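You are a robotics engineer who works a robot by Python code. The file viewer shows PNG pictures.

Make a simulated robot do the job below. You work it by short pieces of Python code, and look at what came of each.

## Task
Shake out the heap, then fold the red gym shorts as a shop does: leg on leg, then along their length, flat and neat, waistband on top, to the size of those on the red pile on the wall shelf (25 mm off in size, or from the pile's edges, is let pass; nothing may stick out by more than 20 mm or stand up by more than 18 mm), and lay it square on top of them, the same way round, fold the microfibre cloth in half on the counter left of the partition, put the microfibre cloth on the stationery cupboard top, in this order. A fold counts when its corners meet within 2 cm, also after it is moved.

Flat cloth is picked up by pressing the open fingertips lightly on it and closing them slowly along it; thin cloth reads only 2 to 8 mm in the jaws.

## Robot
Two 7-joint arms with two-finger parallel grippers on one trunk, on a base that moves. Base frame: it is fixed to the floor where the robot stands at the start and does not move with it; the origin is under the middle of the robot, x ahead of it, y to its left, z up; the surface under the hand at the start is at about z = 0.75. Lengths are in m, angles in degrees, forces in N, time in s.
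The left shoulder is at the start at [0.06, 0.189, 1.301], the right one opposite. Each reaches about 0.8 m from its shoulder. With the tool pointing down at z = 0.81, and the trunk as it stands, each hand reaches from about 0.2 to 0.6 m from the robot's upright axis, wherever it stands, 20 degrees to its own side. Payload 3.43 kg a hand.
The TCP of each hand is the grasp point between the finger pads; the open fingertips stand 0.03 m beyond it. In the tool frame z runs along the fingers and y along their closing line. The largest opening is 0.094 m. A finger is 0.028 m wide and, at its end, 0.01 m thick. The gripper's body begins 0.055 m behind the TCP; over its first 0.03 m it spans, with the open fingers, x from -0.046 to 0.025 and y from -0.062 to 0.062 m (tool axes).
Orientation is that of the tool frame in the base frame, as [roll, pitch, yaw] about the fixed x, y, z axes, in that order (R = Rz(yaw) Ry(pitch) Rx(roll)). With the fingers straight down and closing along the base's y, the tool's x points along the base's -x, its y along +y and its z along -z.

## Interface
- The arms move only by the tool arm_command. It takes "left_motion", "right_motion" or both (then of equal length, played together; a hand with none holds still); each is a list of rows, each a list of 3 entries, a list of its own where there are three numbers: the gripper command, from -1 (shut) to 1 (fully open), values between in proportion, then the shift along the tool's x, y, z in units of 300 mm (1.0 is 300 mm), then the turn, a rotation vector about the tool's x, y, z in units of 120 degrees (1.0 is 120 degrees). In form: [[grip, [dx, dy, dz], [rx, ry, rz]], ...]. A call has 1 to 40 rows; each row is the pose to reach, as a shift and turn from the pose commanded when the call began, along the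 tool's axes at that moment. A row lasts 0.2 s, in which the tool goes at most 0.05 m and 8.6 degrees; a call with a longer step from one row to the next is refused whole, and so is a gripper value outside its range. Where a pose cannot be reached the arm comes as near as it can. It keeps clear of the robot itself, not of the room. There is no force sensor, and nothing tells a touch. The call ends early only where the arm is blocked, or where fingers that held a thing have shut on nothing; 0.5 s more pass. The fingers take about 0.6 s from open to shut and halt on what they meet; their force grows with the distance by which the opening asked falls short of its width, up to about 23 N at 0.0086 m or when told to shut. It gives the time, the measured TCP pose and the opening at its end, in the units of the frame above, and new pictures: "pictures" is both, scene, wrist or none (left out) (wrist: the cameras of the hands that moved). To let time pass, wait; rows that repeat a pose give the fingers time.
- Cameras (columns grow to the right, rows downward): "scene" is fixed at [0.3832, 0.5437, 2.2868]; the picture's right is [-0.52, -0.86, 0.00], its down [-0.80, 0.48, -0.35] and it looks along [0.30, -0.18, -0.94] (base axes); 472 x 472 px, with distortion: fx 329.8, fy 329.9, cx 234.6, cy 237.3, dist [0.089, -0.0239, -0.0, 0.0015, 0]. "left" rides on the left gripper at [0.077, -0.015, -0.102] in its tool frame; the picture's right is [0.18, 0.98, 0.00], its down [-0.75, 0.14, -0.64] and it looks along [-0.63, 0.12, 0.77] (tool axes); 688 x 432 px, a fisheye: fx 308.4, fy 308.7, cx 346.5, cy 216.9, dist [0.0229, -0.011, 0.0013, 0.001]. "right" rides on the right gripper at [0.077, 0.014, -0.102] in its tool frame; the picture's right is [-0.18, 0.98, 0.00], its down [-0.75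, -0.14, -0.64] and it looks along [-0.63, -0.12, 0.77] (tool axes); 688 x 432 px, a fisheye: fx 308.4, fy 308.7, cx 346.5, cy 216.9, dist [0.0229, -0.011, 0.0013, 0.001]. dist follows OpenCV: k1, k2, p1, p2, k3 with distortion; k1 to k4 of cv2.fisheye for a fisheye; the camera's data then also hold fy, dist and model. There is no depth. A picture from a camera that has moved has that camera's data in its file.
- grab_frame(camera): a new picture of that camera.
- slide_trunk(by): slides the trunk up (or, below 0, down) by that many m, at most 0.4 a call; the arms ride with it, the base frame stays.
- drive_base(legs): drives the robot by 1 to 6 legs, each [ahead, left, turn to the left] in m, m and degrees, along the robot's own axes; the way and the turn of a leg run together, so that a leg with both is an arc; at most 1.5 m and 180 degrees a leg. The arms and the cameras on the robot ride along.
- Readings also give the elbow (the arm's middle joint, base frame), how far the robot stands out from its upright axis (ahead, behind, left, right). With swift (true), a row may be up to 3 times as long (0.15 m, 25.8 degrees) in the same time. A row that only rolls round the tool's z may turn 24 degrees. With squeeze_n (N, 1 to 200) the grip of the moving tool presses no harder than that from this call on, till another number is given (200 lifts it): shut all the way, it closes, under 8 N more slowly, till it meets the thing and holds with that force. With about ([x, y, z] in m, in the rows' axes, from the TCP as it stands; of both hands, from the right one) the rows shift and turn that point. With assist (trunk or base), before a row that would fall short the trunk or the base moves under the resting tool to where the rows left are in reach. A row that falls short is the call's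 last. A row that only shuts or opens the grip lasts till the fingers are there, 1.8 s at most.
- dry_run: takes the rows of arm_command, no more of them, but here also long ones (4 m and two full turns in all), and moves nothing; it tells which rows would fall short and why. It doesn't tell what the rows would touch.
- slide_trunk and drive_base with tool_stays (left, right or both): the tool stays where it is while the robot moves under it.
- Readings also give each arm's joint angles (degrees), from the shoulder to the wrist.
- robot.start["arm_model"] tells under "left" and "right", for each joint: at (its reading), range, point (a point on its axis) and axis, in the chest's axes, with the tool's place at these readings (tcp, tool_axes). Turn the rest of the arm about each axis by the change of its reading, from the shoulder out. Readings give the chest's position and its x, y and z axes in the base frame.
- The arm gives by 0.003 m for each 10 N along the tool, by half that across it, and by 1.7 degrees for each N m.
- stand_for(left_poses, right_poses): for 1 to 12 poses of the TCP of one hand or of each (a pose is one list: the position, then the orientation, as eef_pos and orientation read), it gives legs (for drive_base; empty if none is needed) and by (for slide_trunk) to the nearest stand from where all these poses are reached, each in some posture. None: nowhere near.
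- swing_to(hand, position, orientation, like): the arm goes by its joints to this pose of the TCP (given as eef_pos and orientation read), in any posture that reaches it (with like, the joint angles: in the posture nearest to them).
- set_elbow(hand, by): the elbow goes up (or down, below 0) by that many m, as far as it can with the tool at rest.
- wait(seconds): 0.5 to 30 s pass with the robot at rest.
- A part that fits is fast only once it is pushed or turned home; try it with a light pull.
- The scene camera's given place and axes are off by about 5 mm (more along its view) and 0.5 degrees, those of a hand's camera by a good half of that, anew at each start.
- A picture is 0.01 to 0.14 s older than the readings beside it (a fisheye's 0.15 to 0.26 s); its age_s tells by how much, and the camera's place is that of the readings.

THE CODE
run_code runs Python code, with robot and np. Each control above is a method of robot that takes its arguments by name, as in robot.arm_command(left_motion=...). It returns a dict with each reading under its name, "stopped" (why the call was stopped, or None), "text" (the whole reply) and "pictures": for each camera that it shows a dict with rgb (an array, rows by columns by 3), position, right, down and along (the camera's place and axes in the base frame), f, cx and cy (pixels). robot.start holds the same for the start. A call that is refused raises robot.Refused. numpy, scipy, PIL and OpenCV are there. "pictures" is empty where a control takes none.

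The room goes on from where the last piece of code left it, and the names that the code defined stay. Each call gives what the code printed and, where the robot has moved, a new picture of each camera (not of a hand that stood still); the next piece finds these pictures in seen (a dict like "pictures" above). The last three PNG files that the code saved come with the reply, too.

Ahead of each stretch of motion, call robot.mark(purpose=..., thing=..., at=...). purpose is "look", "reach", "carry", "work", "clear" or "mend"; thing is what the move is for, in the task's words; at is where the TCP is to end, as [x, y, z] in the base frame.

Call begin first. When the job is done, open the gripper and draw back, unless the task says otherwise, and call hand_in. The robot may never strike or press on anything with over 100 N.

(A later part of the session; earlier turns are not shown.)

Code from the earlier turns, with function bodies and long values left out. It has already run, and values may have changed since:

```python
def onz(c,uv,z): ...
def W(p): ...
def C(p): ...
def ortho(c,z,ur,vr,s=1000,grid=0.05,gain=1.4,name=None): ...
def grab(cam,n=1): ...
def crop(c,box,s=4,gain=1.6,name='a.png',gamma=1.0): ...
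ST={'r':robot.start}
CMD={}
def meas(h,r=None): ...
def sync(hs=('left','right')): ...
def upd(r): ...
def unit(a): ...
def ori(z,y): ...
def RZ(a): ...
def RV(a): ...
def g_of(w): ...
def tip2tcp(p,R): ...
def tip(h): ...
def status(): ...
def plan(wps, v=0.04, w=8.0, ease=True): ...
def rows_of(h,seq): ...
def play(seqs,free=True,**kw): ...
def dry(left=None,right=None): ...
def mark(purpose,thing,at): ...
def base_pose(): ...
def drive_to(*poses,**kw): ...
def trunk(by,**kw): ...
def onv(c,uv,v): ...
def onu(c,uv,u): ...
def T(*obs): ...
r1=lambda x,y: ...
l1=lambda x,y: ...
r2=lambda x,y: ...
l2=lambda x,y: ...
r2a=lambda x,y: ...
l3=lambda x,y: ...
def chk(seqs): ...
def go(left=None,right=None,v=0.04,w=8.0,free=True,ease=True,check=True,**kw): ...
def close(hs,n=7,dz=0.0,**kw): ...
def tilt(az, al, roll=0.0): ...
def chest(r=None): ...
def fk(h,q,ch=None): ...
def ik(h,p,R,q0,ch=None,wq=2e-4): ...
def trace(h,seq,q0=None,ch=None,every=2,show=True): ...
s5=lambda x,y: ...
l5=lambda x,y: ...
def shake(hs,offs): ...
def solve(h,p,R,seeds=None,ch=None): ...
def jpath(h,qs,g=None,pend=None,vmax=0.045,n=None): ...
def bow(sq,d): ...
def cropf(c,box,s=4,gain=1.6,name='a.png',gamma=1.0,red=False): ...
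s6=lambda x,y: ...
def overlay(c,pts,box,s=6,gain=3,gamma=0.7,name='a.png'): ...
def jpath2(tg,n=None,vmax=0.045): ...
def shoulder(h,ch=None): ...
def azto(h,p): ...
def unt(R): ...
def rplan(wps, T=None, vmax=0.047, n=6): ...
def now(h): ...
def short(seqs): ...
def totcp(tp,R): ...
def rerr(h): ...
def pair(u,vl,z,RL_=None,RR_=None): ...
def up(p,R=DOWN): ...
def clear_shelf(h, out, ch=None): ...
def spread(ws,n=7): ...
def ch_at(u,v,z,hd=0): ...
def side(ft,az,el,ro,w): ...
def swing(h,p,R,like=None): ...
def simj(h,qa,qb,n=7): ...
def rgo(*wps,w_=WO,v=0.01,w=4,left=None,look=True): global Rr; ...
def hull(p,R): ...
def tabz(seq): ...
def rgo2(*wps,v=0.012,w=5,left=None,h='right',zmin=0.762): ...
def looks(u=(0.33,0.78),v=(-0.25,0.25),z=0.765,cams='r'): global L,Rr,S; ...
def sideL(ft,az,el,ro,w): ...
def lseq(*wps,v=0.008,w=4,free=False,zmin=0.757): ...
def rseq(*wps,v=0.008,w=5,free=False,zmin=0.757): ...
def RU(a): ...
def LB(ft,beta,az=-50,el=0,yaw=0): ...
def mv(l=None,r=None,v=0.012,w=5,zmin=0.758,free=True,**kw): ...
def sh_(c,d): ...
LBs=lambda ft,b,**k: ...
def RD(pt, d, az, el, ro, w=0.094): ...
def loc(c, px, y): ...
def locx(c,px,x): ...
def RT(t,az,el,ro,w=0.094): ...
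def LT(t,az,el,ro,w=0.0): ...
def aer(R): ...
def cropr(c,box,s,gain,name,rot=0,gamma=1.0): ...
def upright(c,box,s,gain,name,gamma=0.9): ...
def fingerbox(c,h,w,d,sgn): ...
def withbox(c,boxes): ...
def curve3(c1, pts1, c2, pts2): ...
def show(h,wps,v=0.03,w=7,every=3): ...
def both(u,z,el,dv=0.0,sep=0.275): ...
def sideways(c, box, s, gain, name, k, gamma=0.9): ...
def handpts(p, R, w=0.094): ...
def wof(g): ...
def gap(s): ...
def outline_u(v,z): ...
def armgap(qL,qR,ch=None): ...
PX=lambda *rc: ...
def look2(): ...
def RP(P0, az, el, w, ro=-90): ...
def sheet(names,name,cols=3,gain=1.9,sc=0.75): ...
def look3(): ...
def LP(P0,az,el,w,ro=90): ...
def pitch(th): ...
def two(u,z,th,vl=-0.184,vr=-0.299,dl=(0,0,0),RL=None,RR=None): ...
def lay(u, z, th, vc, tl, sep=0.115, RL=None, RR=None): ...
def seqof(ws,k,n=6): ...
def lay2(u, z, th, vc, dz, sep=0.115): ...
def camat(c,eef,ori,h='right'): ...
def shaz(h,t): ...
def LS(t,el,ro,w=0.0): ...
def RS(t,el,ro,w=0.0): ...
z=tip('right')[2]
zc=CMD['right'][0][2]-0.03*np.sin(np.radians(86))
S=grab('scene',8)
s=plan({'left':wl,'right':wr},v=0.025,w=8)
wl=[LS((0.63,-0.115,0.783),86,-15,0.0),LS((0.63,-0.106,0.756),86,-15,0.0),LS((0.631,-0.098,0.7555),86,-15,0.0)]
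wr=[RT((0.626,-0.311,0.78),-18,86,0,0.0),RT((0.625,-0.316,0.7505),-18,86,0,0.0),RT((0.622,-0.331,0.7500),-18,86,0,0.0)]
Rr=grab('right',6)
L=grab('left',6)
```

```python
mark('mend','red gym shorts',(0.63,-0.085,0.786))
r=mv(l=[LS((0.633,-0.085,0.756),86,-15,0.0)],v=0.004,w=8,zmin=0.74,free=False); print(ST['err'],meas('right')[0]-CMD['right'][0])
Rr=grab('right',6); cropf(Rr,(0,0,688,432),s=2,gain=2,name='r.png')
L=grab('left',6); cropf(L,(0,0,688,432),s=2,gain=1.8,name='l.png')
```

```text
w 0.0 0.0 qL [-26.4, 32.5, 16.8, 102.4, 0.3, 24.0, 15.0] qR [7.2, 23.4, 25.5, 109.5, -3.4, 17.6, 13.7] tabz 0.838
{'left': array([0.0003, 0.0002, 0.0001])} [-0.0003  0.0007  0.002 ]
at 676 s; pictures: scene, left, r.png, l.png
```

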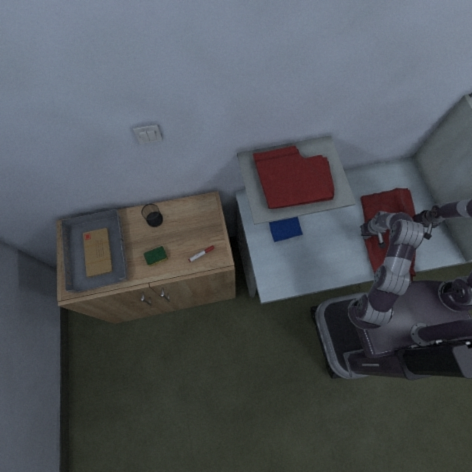

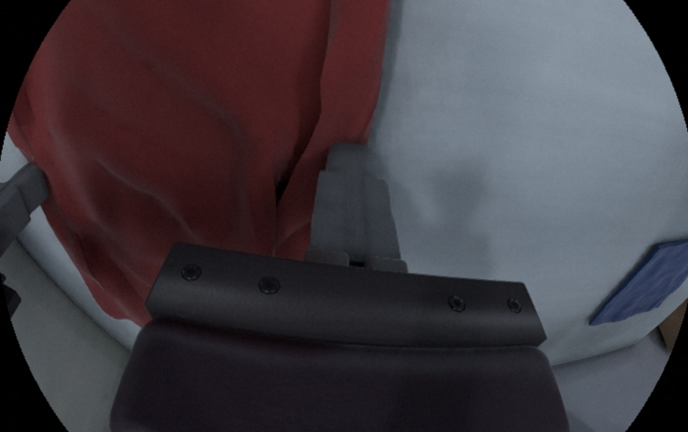

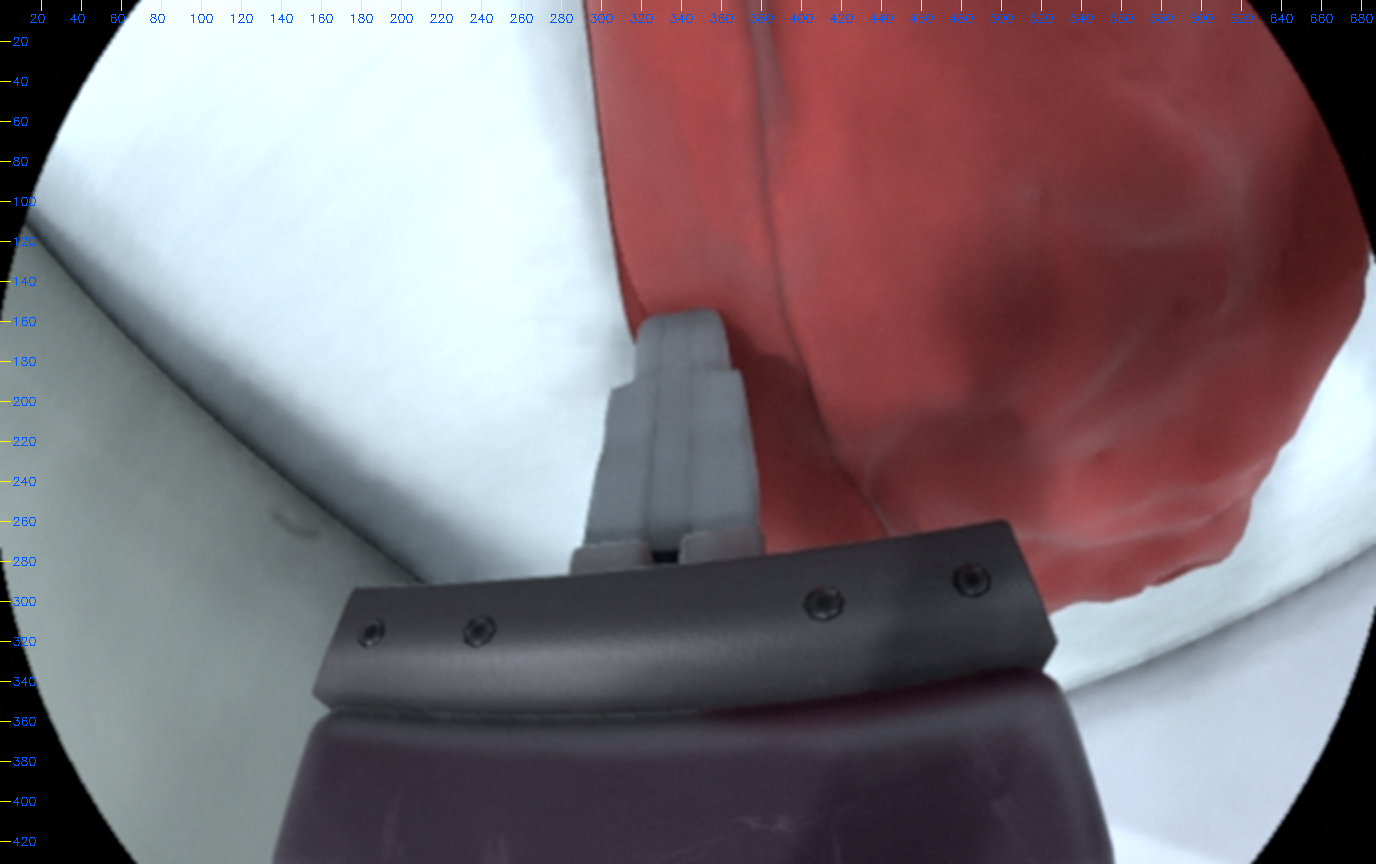

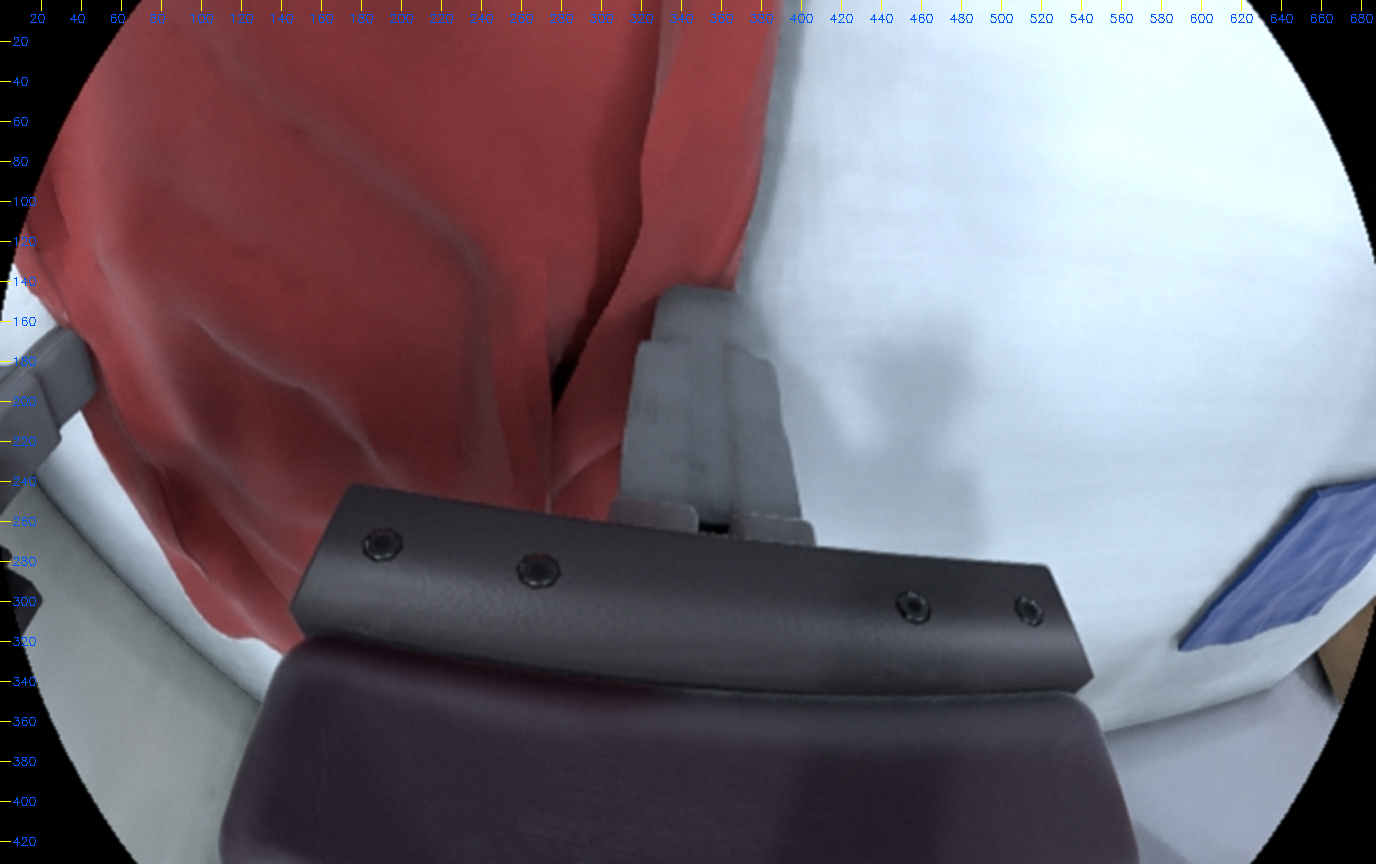

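```python
mark('mend','red gym shorts',(0.63,-0.108,0.83))
r=mv(l=[LS((0.633,-0.083,0.785),86,-15,0.0),LS((0.64,-0.108,0.80),86,-15,0.0)],v=0.015,w=8,zmin=0.74)
L=grab('left',8); cropf(L,(200,0,480,260),s=4,gain=2,name='l.png')
ortho(L,0.768,(0.55,0.75),(-0.22,-0.02),s=5000,gain=2,name='ol.png')
Rr=grab('right',6); cropf(Rr,(0,0,688,432),s=2,gain=2,name='r.png')
```

```text
w 0.0 0.0 qL [-28.9, 30.2, 13.2, 99.7, 0.0, 32.7, 15.4] qR [7.2, 23.4, 25.5, 109.5, -3.4, 17.5, 13.8] tabz 0.848
at 677 s; pictures: scene, left, l.png, ol.png, r.png
```

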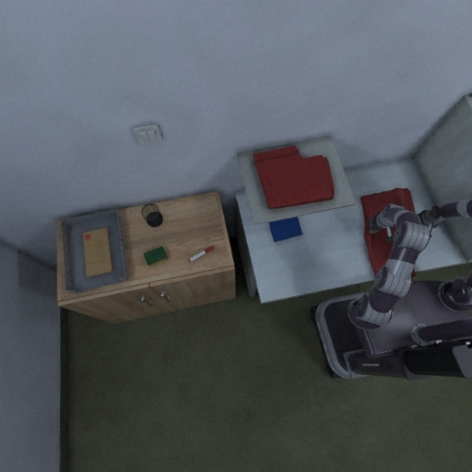

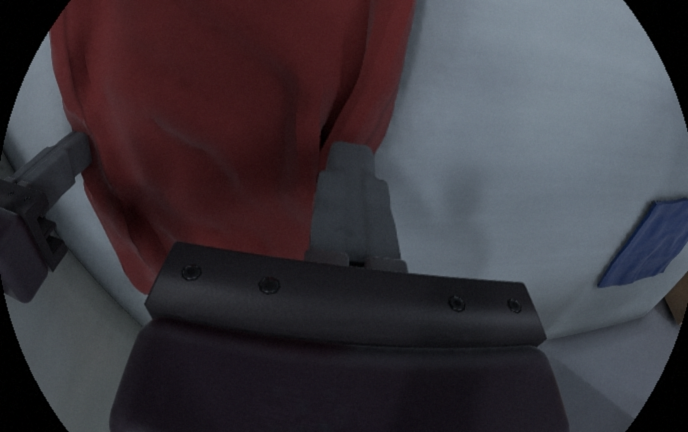

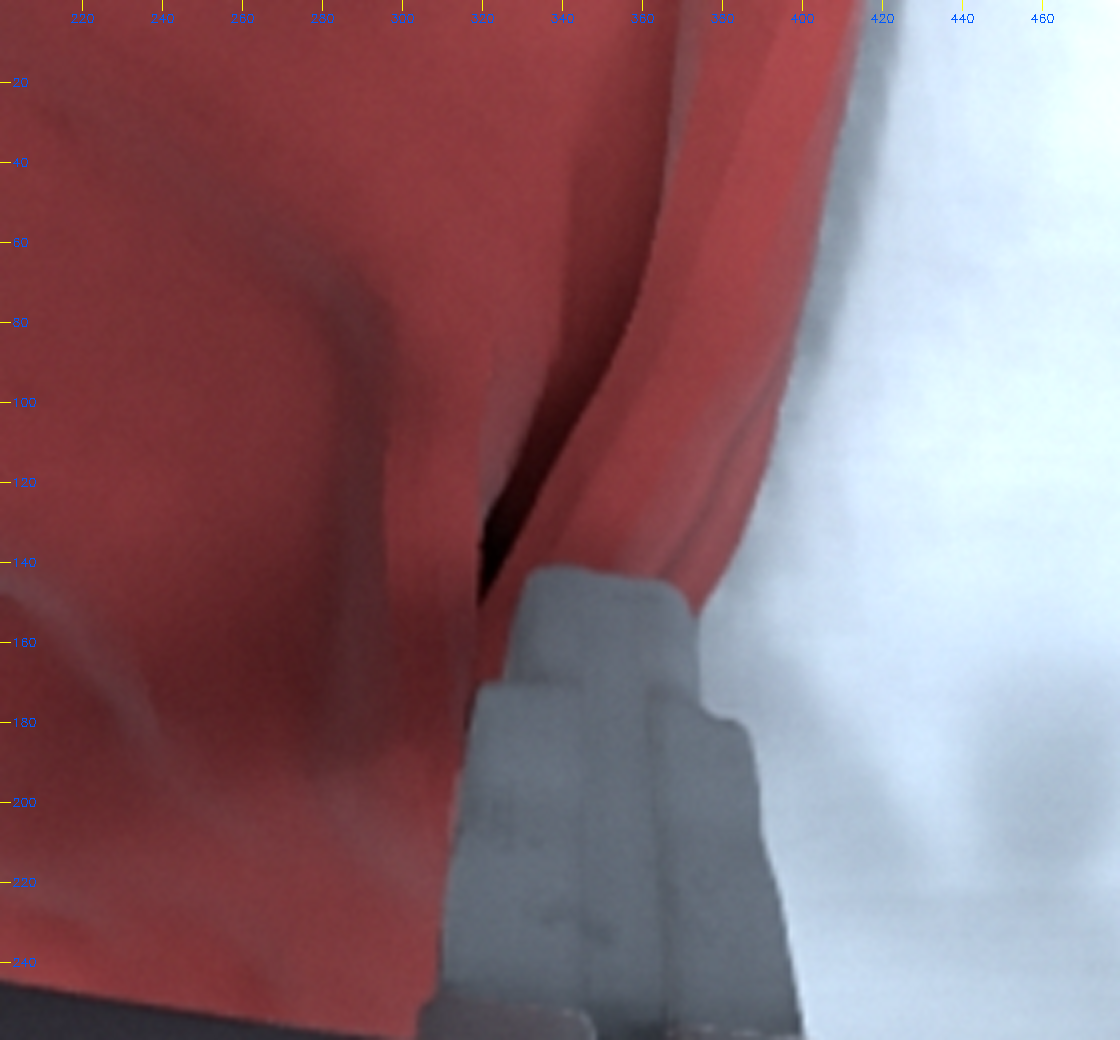

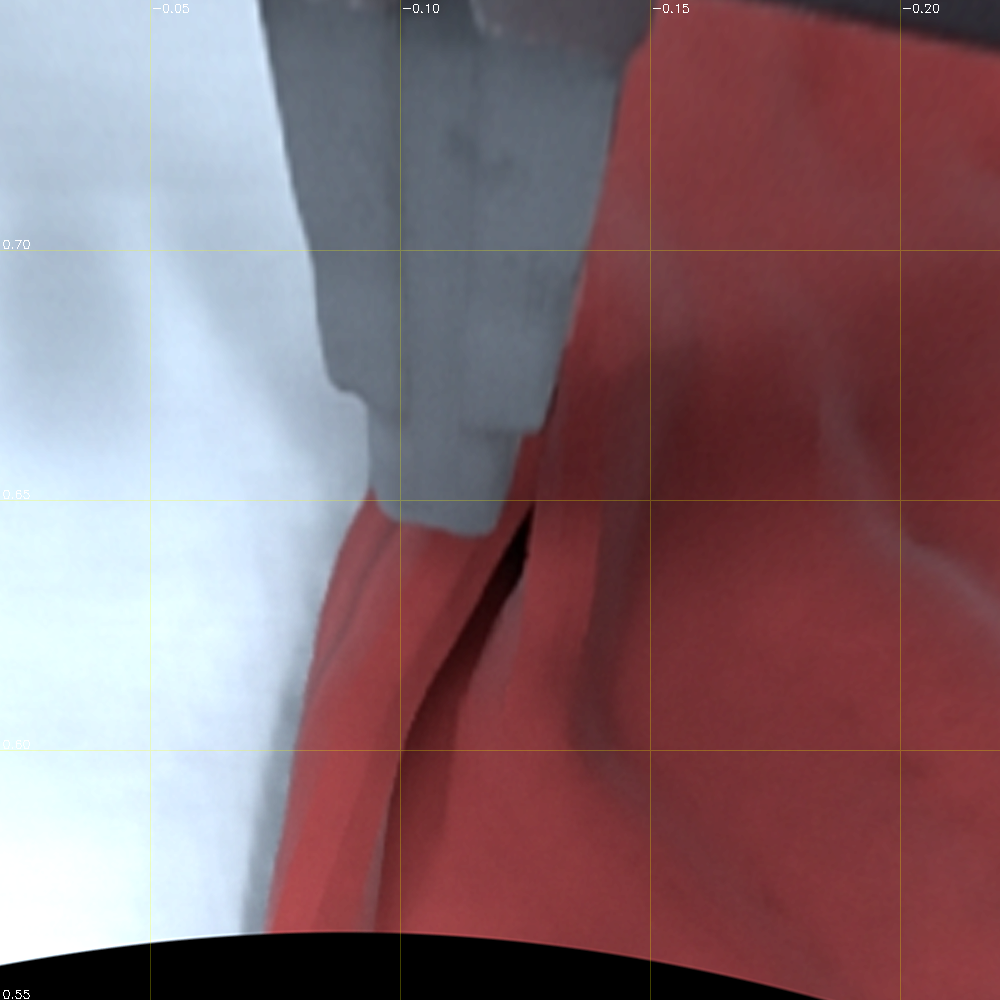

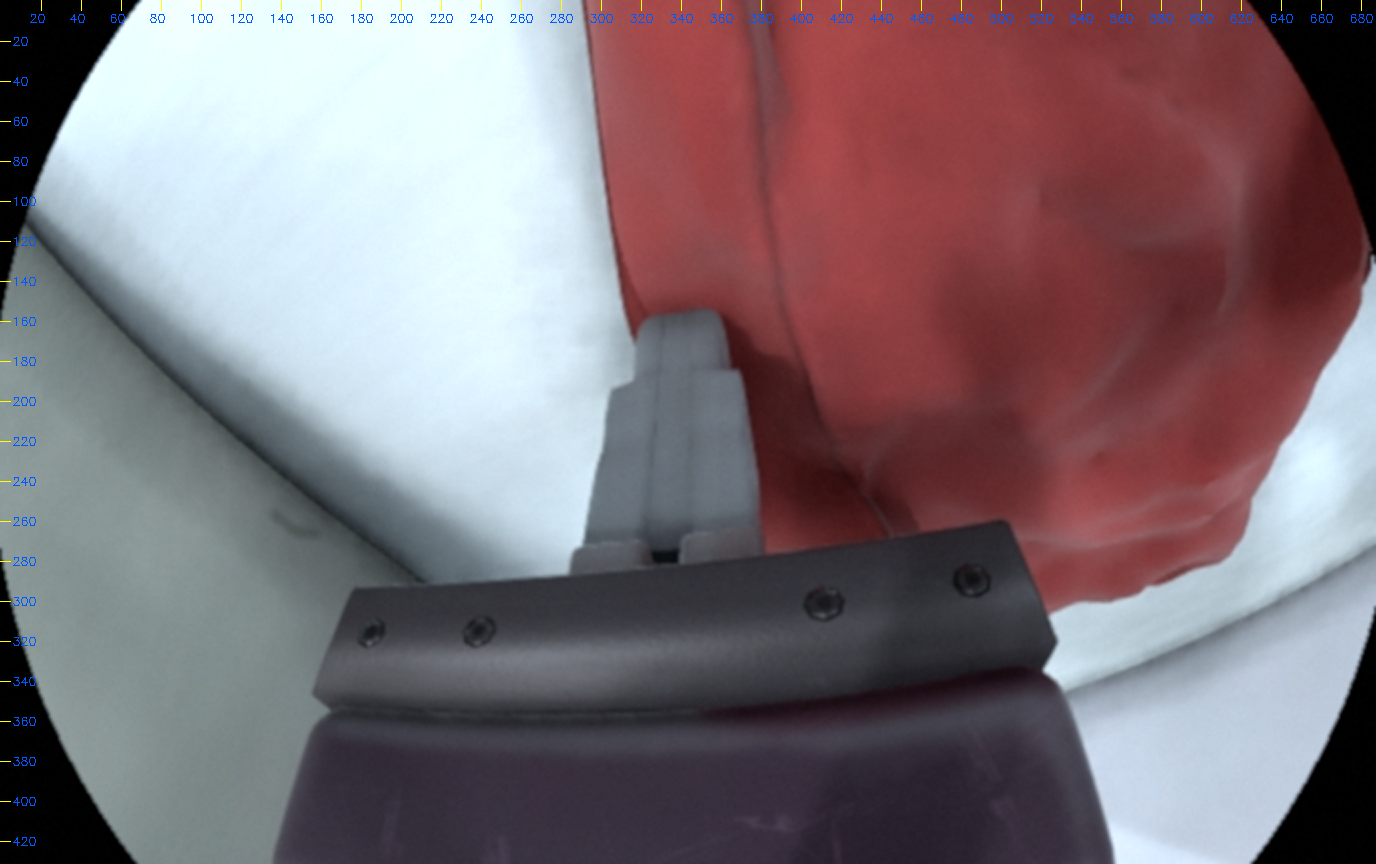

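```python
mark('mend','red gym shorts',(0.645,-0.088,0.785))
r=mv(l=[LS((0.648,-0.117,0.778),86,-10,0.0),LS((0.648,-0.114,0.756),86,-10,0.0),LS((0.65,-0.102,0.7548),86,-10,0.0),LS((0.652,-0.09,0.7538),86,-10,0.0)],v=[0.012,0.008,0.005,0.005],w=8,zmin=0.74,free=False); print(ST['err'],meas('right')[0]-CMD['right'][0])
L=grab('left',6); cropf(L,(0,0,688,432),s=2,gain=1.8,name='l.png')
Rr=grab('right',6); cropf(Rr,(0,0,688,432),s=2,gain=2,name='r.png')
```

```text
w 0.0 0.0 qL [-25.7, 37.4, 13.0, 99.1, 1.2, 26.3, 9.0] qR [7.3, 22.3, 28.8, 106.9, -2.6, 18.1, 13.2] tabz 0.836
{'left': array([ 0.0006, -0.0013,  0.002 ])} [-0.0004  0.0004  0.0018]
at 679 s; pictures: scene, left, l.png, r.png
```

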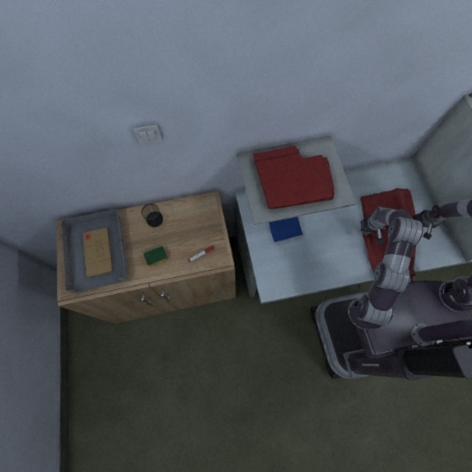

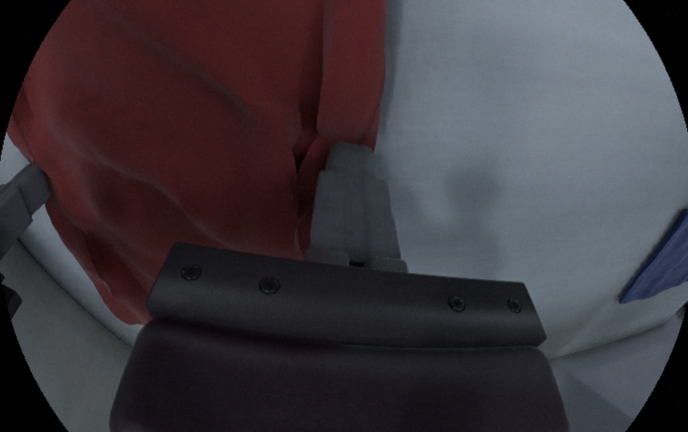

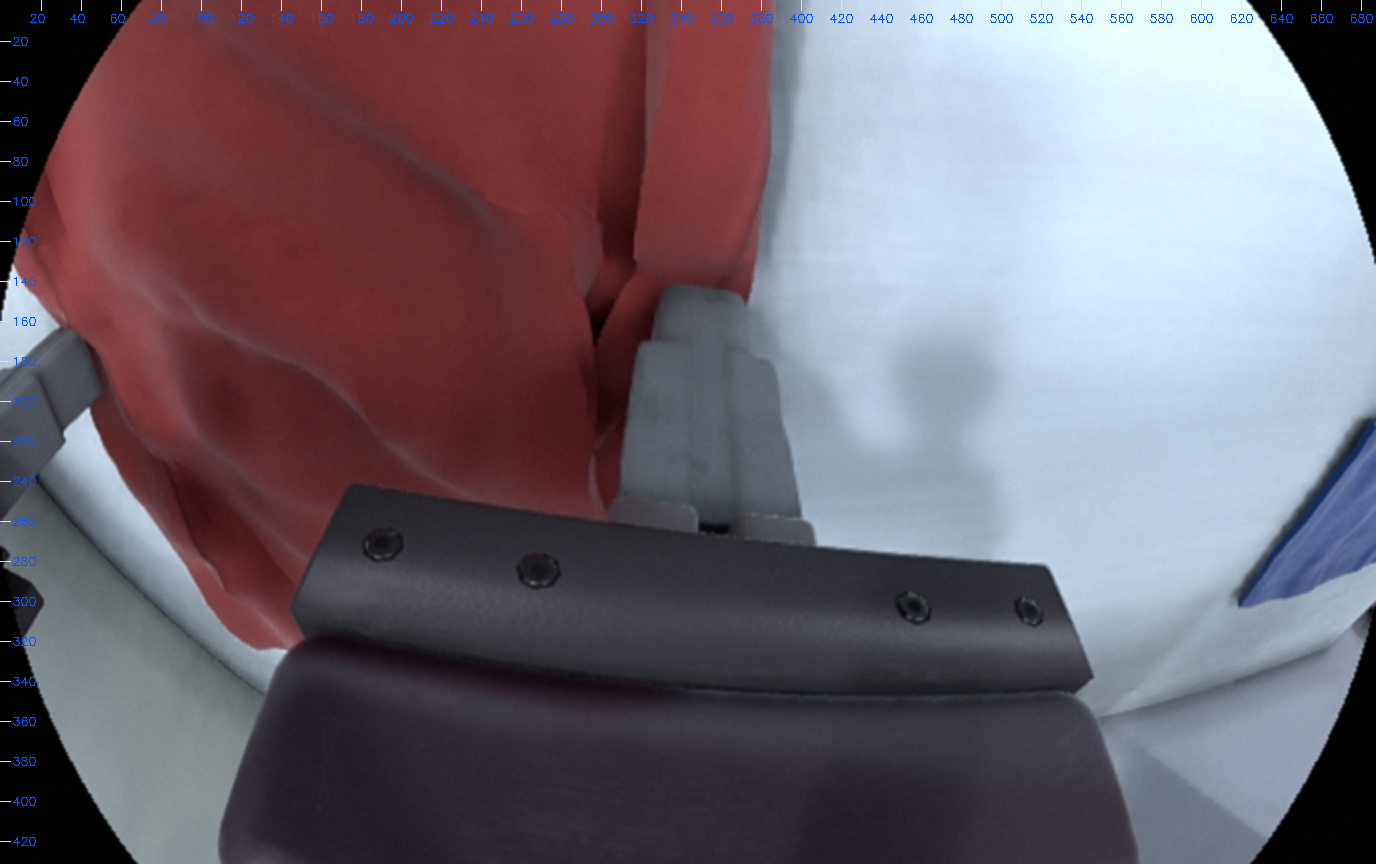

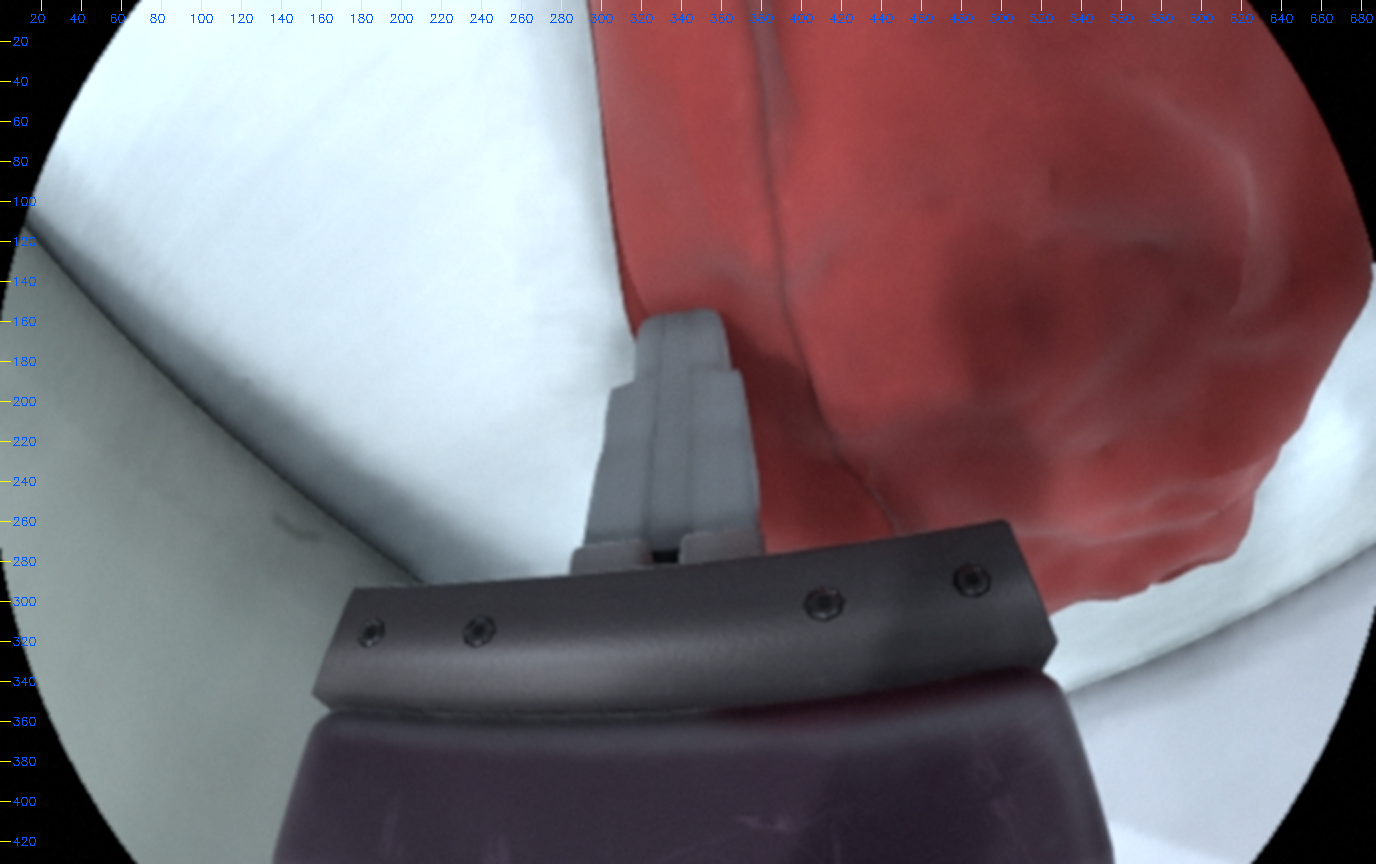

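```python
wl=[LS((0.652,-0.088,0.79),86,-10,0.0),LS((0.70,-0.10,0.825),78,-10,0.015),LS((0.775,-0.125,0.83),68,-10,0.035)]
wr=[RT((0.622,-0.331,0.785),-18,86,0,0.0),RT((0.72,-0.335,0.83),-12,80,0,0.02),RT((0.83,-0.336,0.81),-8,73,0,0.04)]
s1=show('left',wl,v=0.025,w=8,every=4); s2=show('right',wr,v=0.025,w=8,every=4)
s=plan({'left':wl,'right':wr},v=0.025,w=8); print(gap(s))
assert gap(s).min()>0.035
mark('mend','red gym shorts',(0.822,-0.335,0.84))
r=mv(l=wl,r=wr,v=0.025,w=8,zmin=0.745)
Rr=grab('right',8); cropf(Rr,(0,0,688,432),s=2,gain=2,name='r.png')
L=grab('left',8); cropf(L,(0,0,688,432),s=2,gain=1.8,name='l.png')
ortho(Rr,0.765,(0.72,0.9),(-0.42,-0.1),s=4000,gain=2,name='or.png')
```

```text
left rows 7 short []
0 [-26.  36.  12.  99.  -0.  28.  10.] err 0.000 0.0 elb [ 0.48 -0.01  1.21] wr [ 0.64 -0.08  1.  ]
4 [-24.  36.   8.  92.  -0.  27.  10.] err 0.000 0.0 elb [0.48 0.   1.22] wr [ 0.67 -0.08  1.05]
6 [-24.  41.   7.  86.  -0.  25.  10.] err 0.000 0.0 elb [ 0.49 -0.    1.21] wr [ 0.69 -0.09  1.05]
shelf 0.117
right rows 10 short []
0 [  7.  21.  28. 107.  -2.  19.  12.] err 0.000 0.0 elb [ 0.47 -0.31  1.23] wr [ 0.61 -0.33  1.  ]
4 [ 6. 24. 20. 96. -2. 32.  8.] err 0.000 0.0 elb [ 0.47 -0.3   1.24] wr [ 0.67 -0.33  1.06]
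8 [ 5. 42. 13. 74. -1. 34.  4.] err 0.000 0.0 elb [ 0.52 -0.3   1.19] wr [ 0.75 -0.33  1.04]
9 [ 5. 44. 13. 72. -1. 34.  4.] err 0.000 0.0 elb [ 0.53 -0.31  1.18] wr [ 0.76 -0.33  1.03]
shelf 0.363
[0.117 0.118 0.117 0.113 0.107 0.102 0.098 0.092 0.088 0.087]
w 0.0361 0.041 qL [-23.6, 39.4, 7.9, 86.4, 0.1, 24.2, 9.9] qR [5.0, 43.0, 13.8, 72.3, -1.9, 34.1, 4.3] tabz 0.844
at 682 s; pictures: scene, right, left, r.png, l.png, or.png
```

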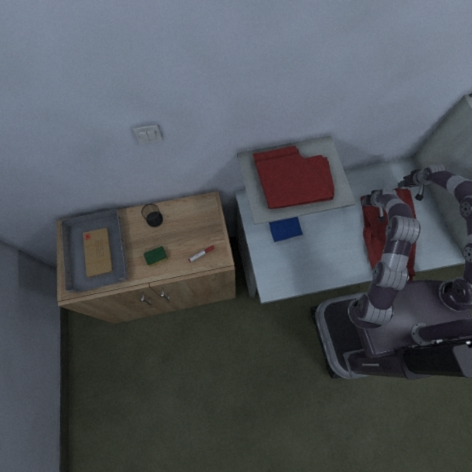

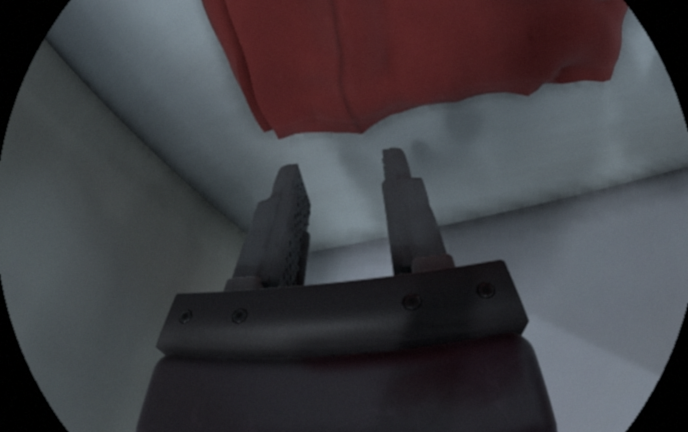

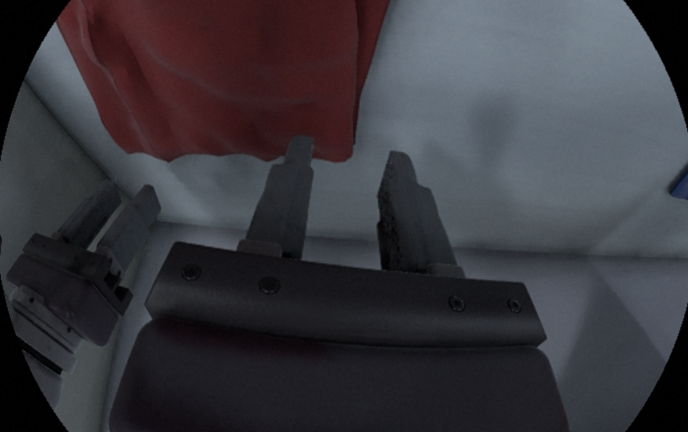

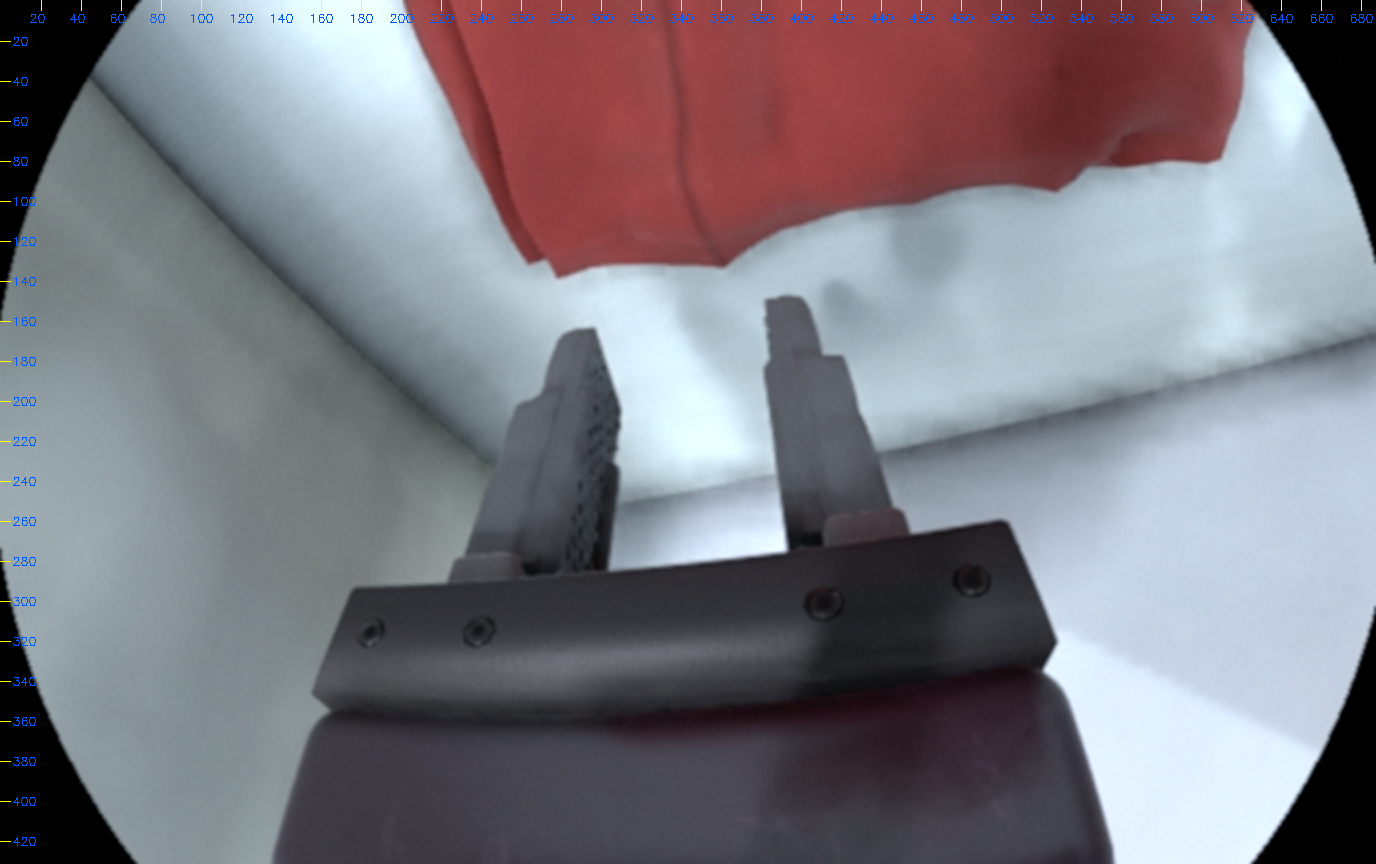

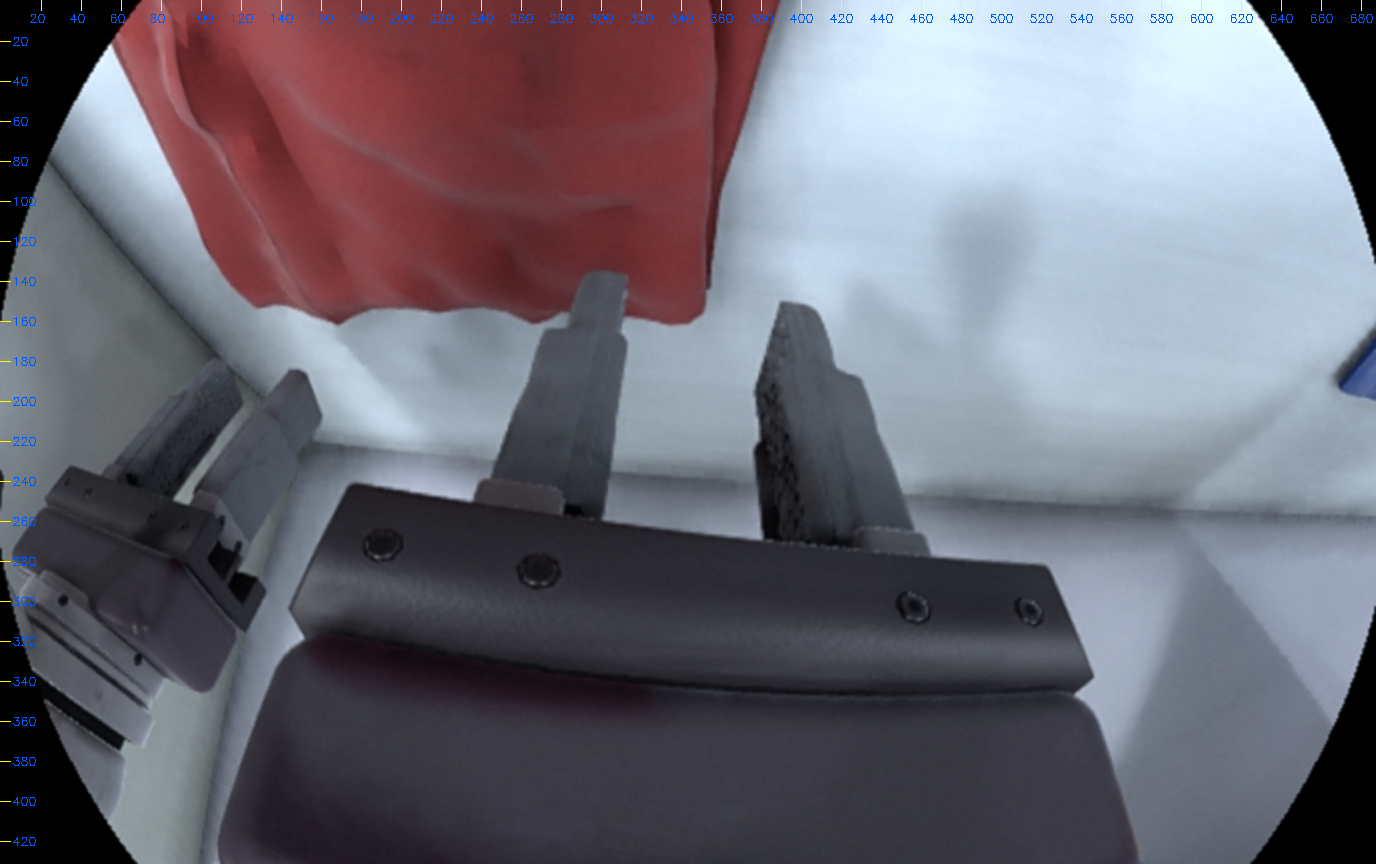

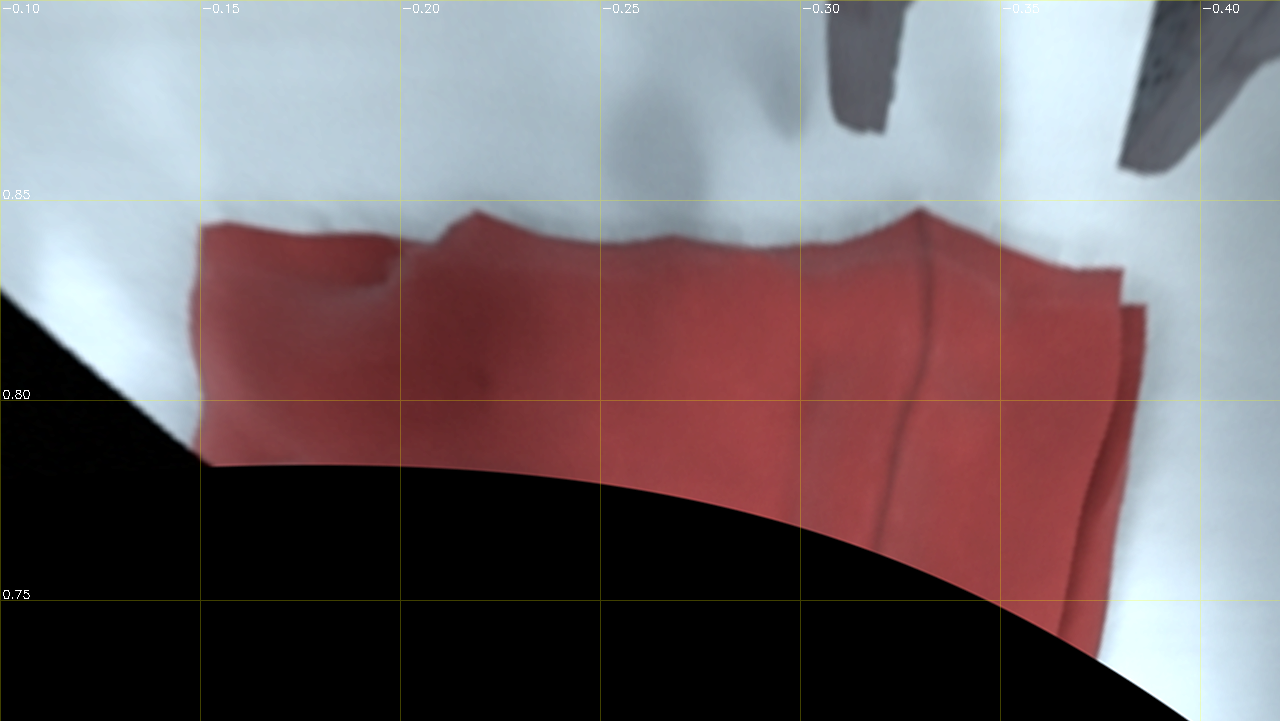

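```python
print('seam end',T((L,(169,161)),(Rr,(361,132))))
print('false corner',T((L,(128,153)),(Rr,(278,138))))
print('cusp',T((L,(266,161)),(Rr,(528,95))))
print('left corner',T((L,(345,159)),(Rr,(609,80))))
cropf(L,(60,20,380,180),s=4,gain=2,name='l.png')
```

```text
seam end (array([ 0.8565, -0.3308,  0.7577]), [0.0025, 0.0025])
false corner (array([ 0.8399, -0.3836,  0.7588]), [0.0025, 0.0025])
cusp (array([ 0.8542, -0.2145,  0.7595]), [0.0018, 0.0018])
left corner (array([ 0.851 , -0.1427,  0.7581]), [0.0008, 0.0008])
at 682 s; pictures: l.png
```

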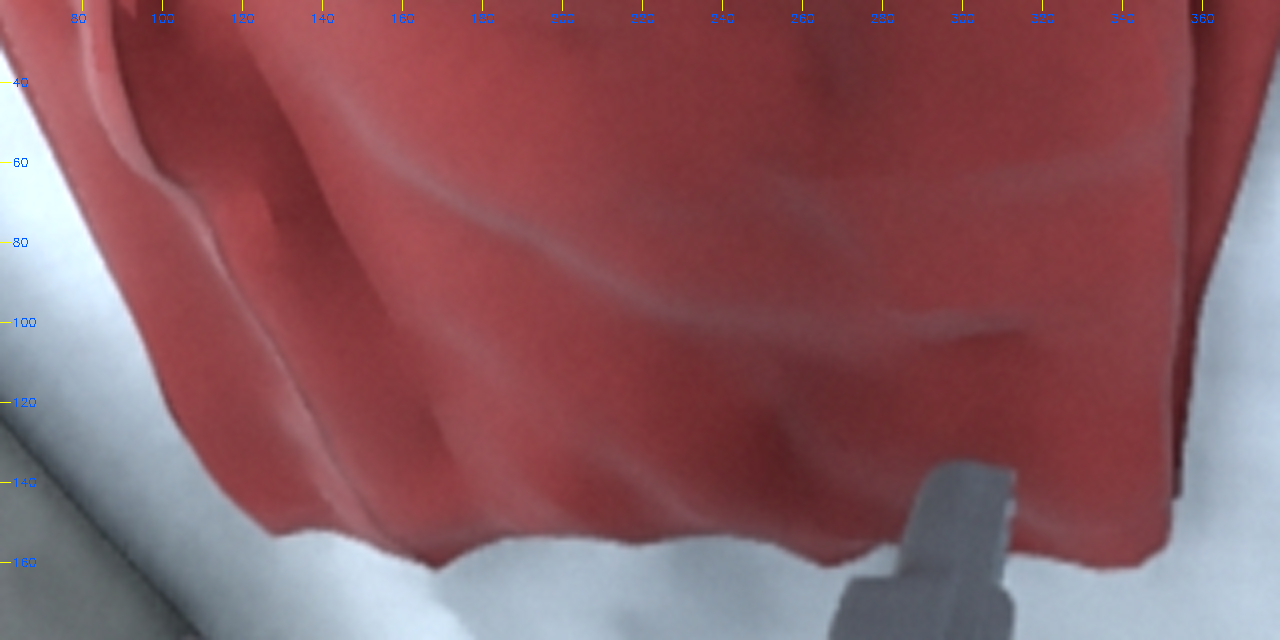

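```python
mark('mend','red gym shorts',(0.827,-0.331,0.785))
r=mv(r=[RT((0.836,-0.332,0.775),-5,73,0,0.036),RT((0.836,-0.332,0.756),-5,73,0,0.036)],v=[0.012,0.008],w=4,zmin=0.745,free=False); print(ST['err'])
r=close(['right'],n=5); print(r['right_grip_width'],ST['err'])
a=grab('right',4); cropf(a,(220,40,480,240),s=4,gain=2,name='r1.png')
if r['right_grip_width']>0.0008:
    mark('mend','red gym shorts',(0.82,-0.35,0.84))
    r=mv(r=[RT((0.833,-0.338,0.785),-5,73,0,0),RT((0.827,-0.352,0.82),-5,72,0,0)],v=0.014,w=4,zmin=0.745)
Rr=grab('right',6); cropf(Rr,(0,0,688,432),s=2,gain=2,name='r.png')
L=grab('left',6); cropf(L,(0,0,688,432),s=2,gain=1.8,name='l.png')
```

```text
w 0.0361 0.0361 qL [-23.6, 39.3, 7.9, 86.5, 0.1, 24.2, 9.9] qR [4.9, 49.5, 15.4, 69.0, -0.5, 29.4, 0.8] tabz 0.83
{'right': array([-0.0002,  0.0002, -0.0001])}
0.0023 {'right': array([ 0.0003, -0.    ,  0.0003])}
w 0.0361 0.0023 qL [-23.6, 39.4, 7.9, 86.4, 0.1, 24.2, 9.9] qR [7.4, 40.9, 14.4, 73.4, 1.4, 33.2, -3.5] tabz 0.836
at 688 s; pictures: scene, right, r1.png, r.png, l.png
```

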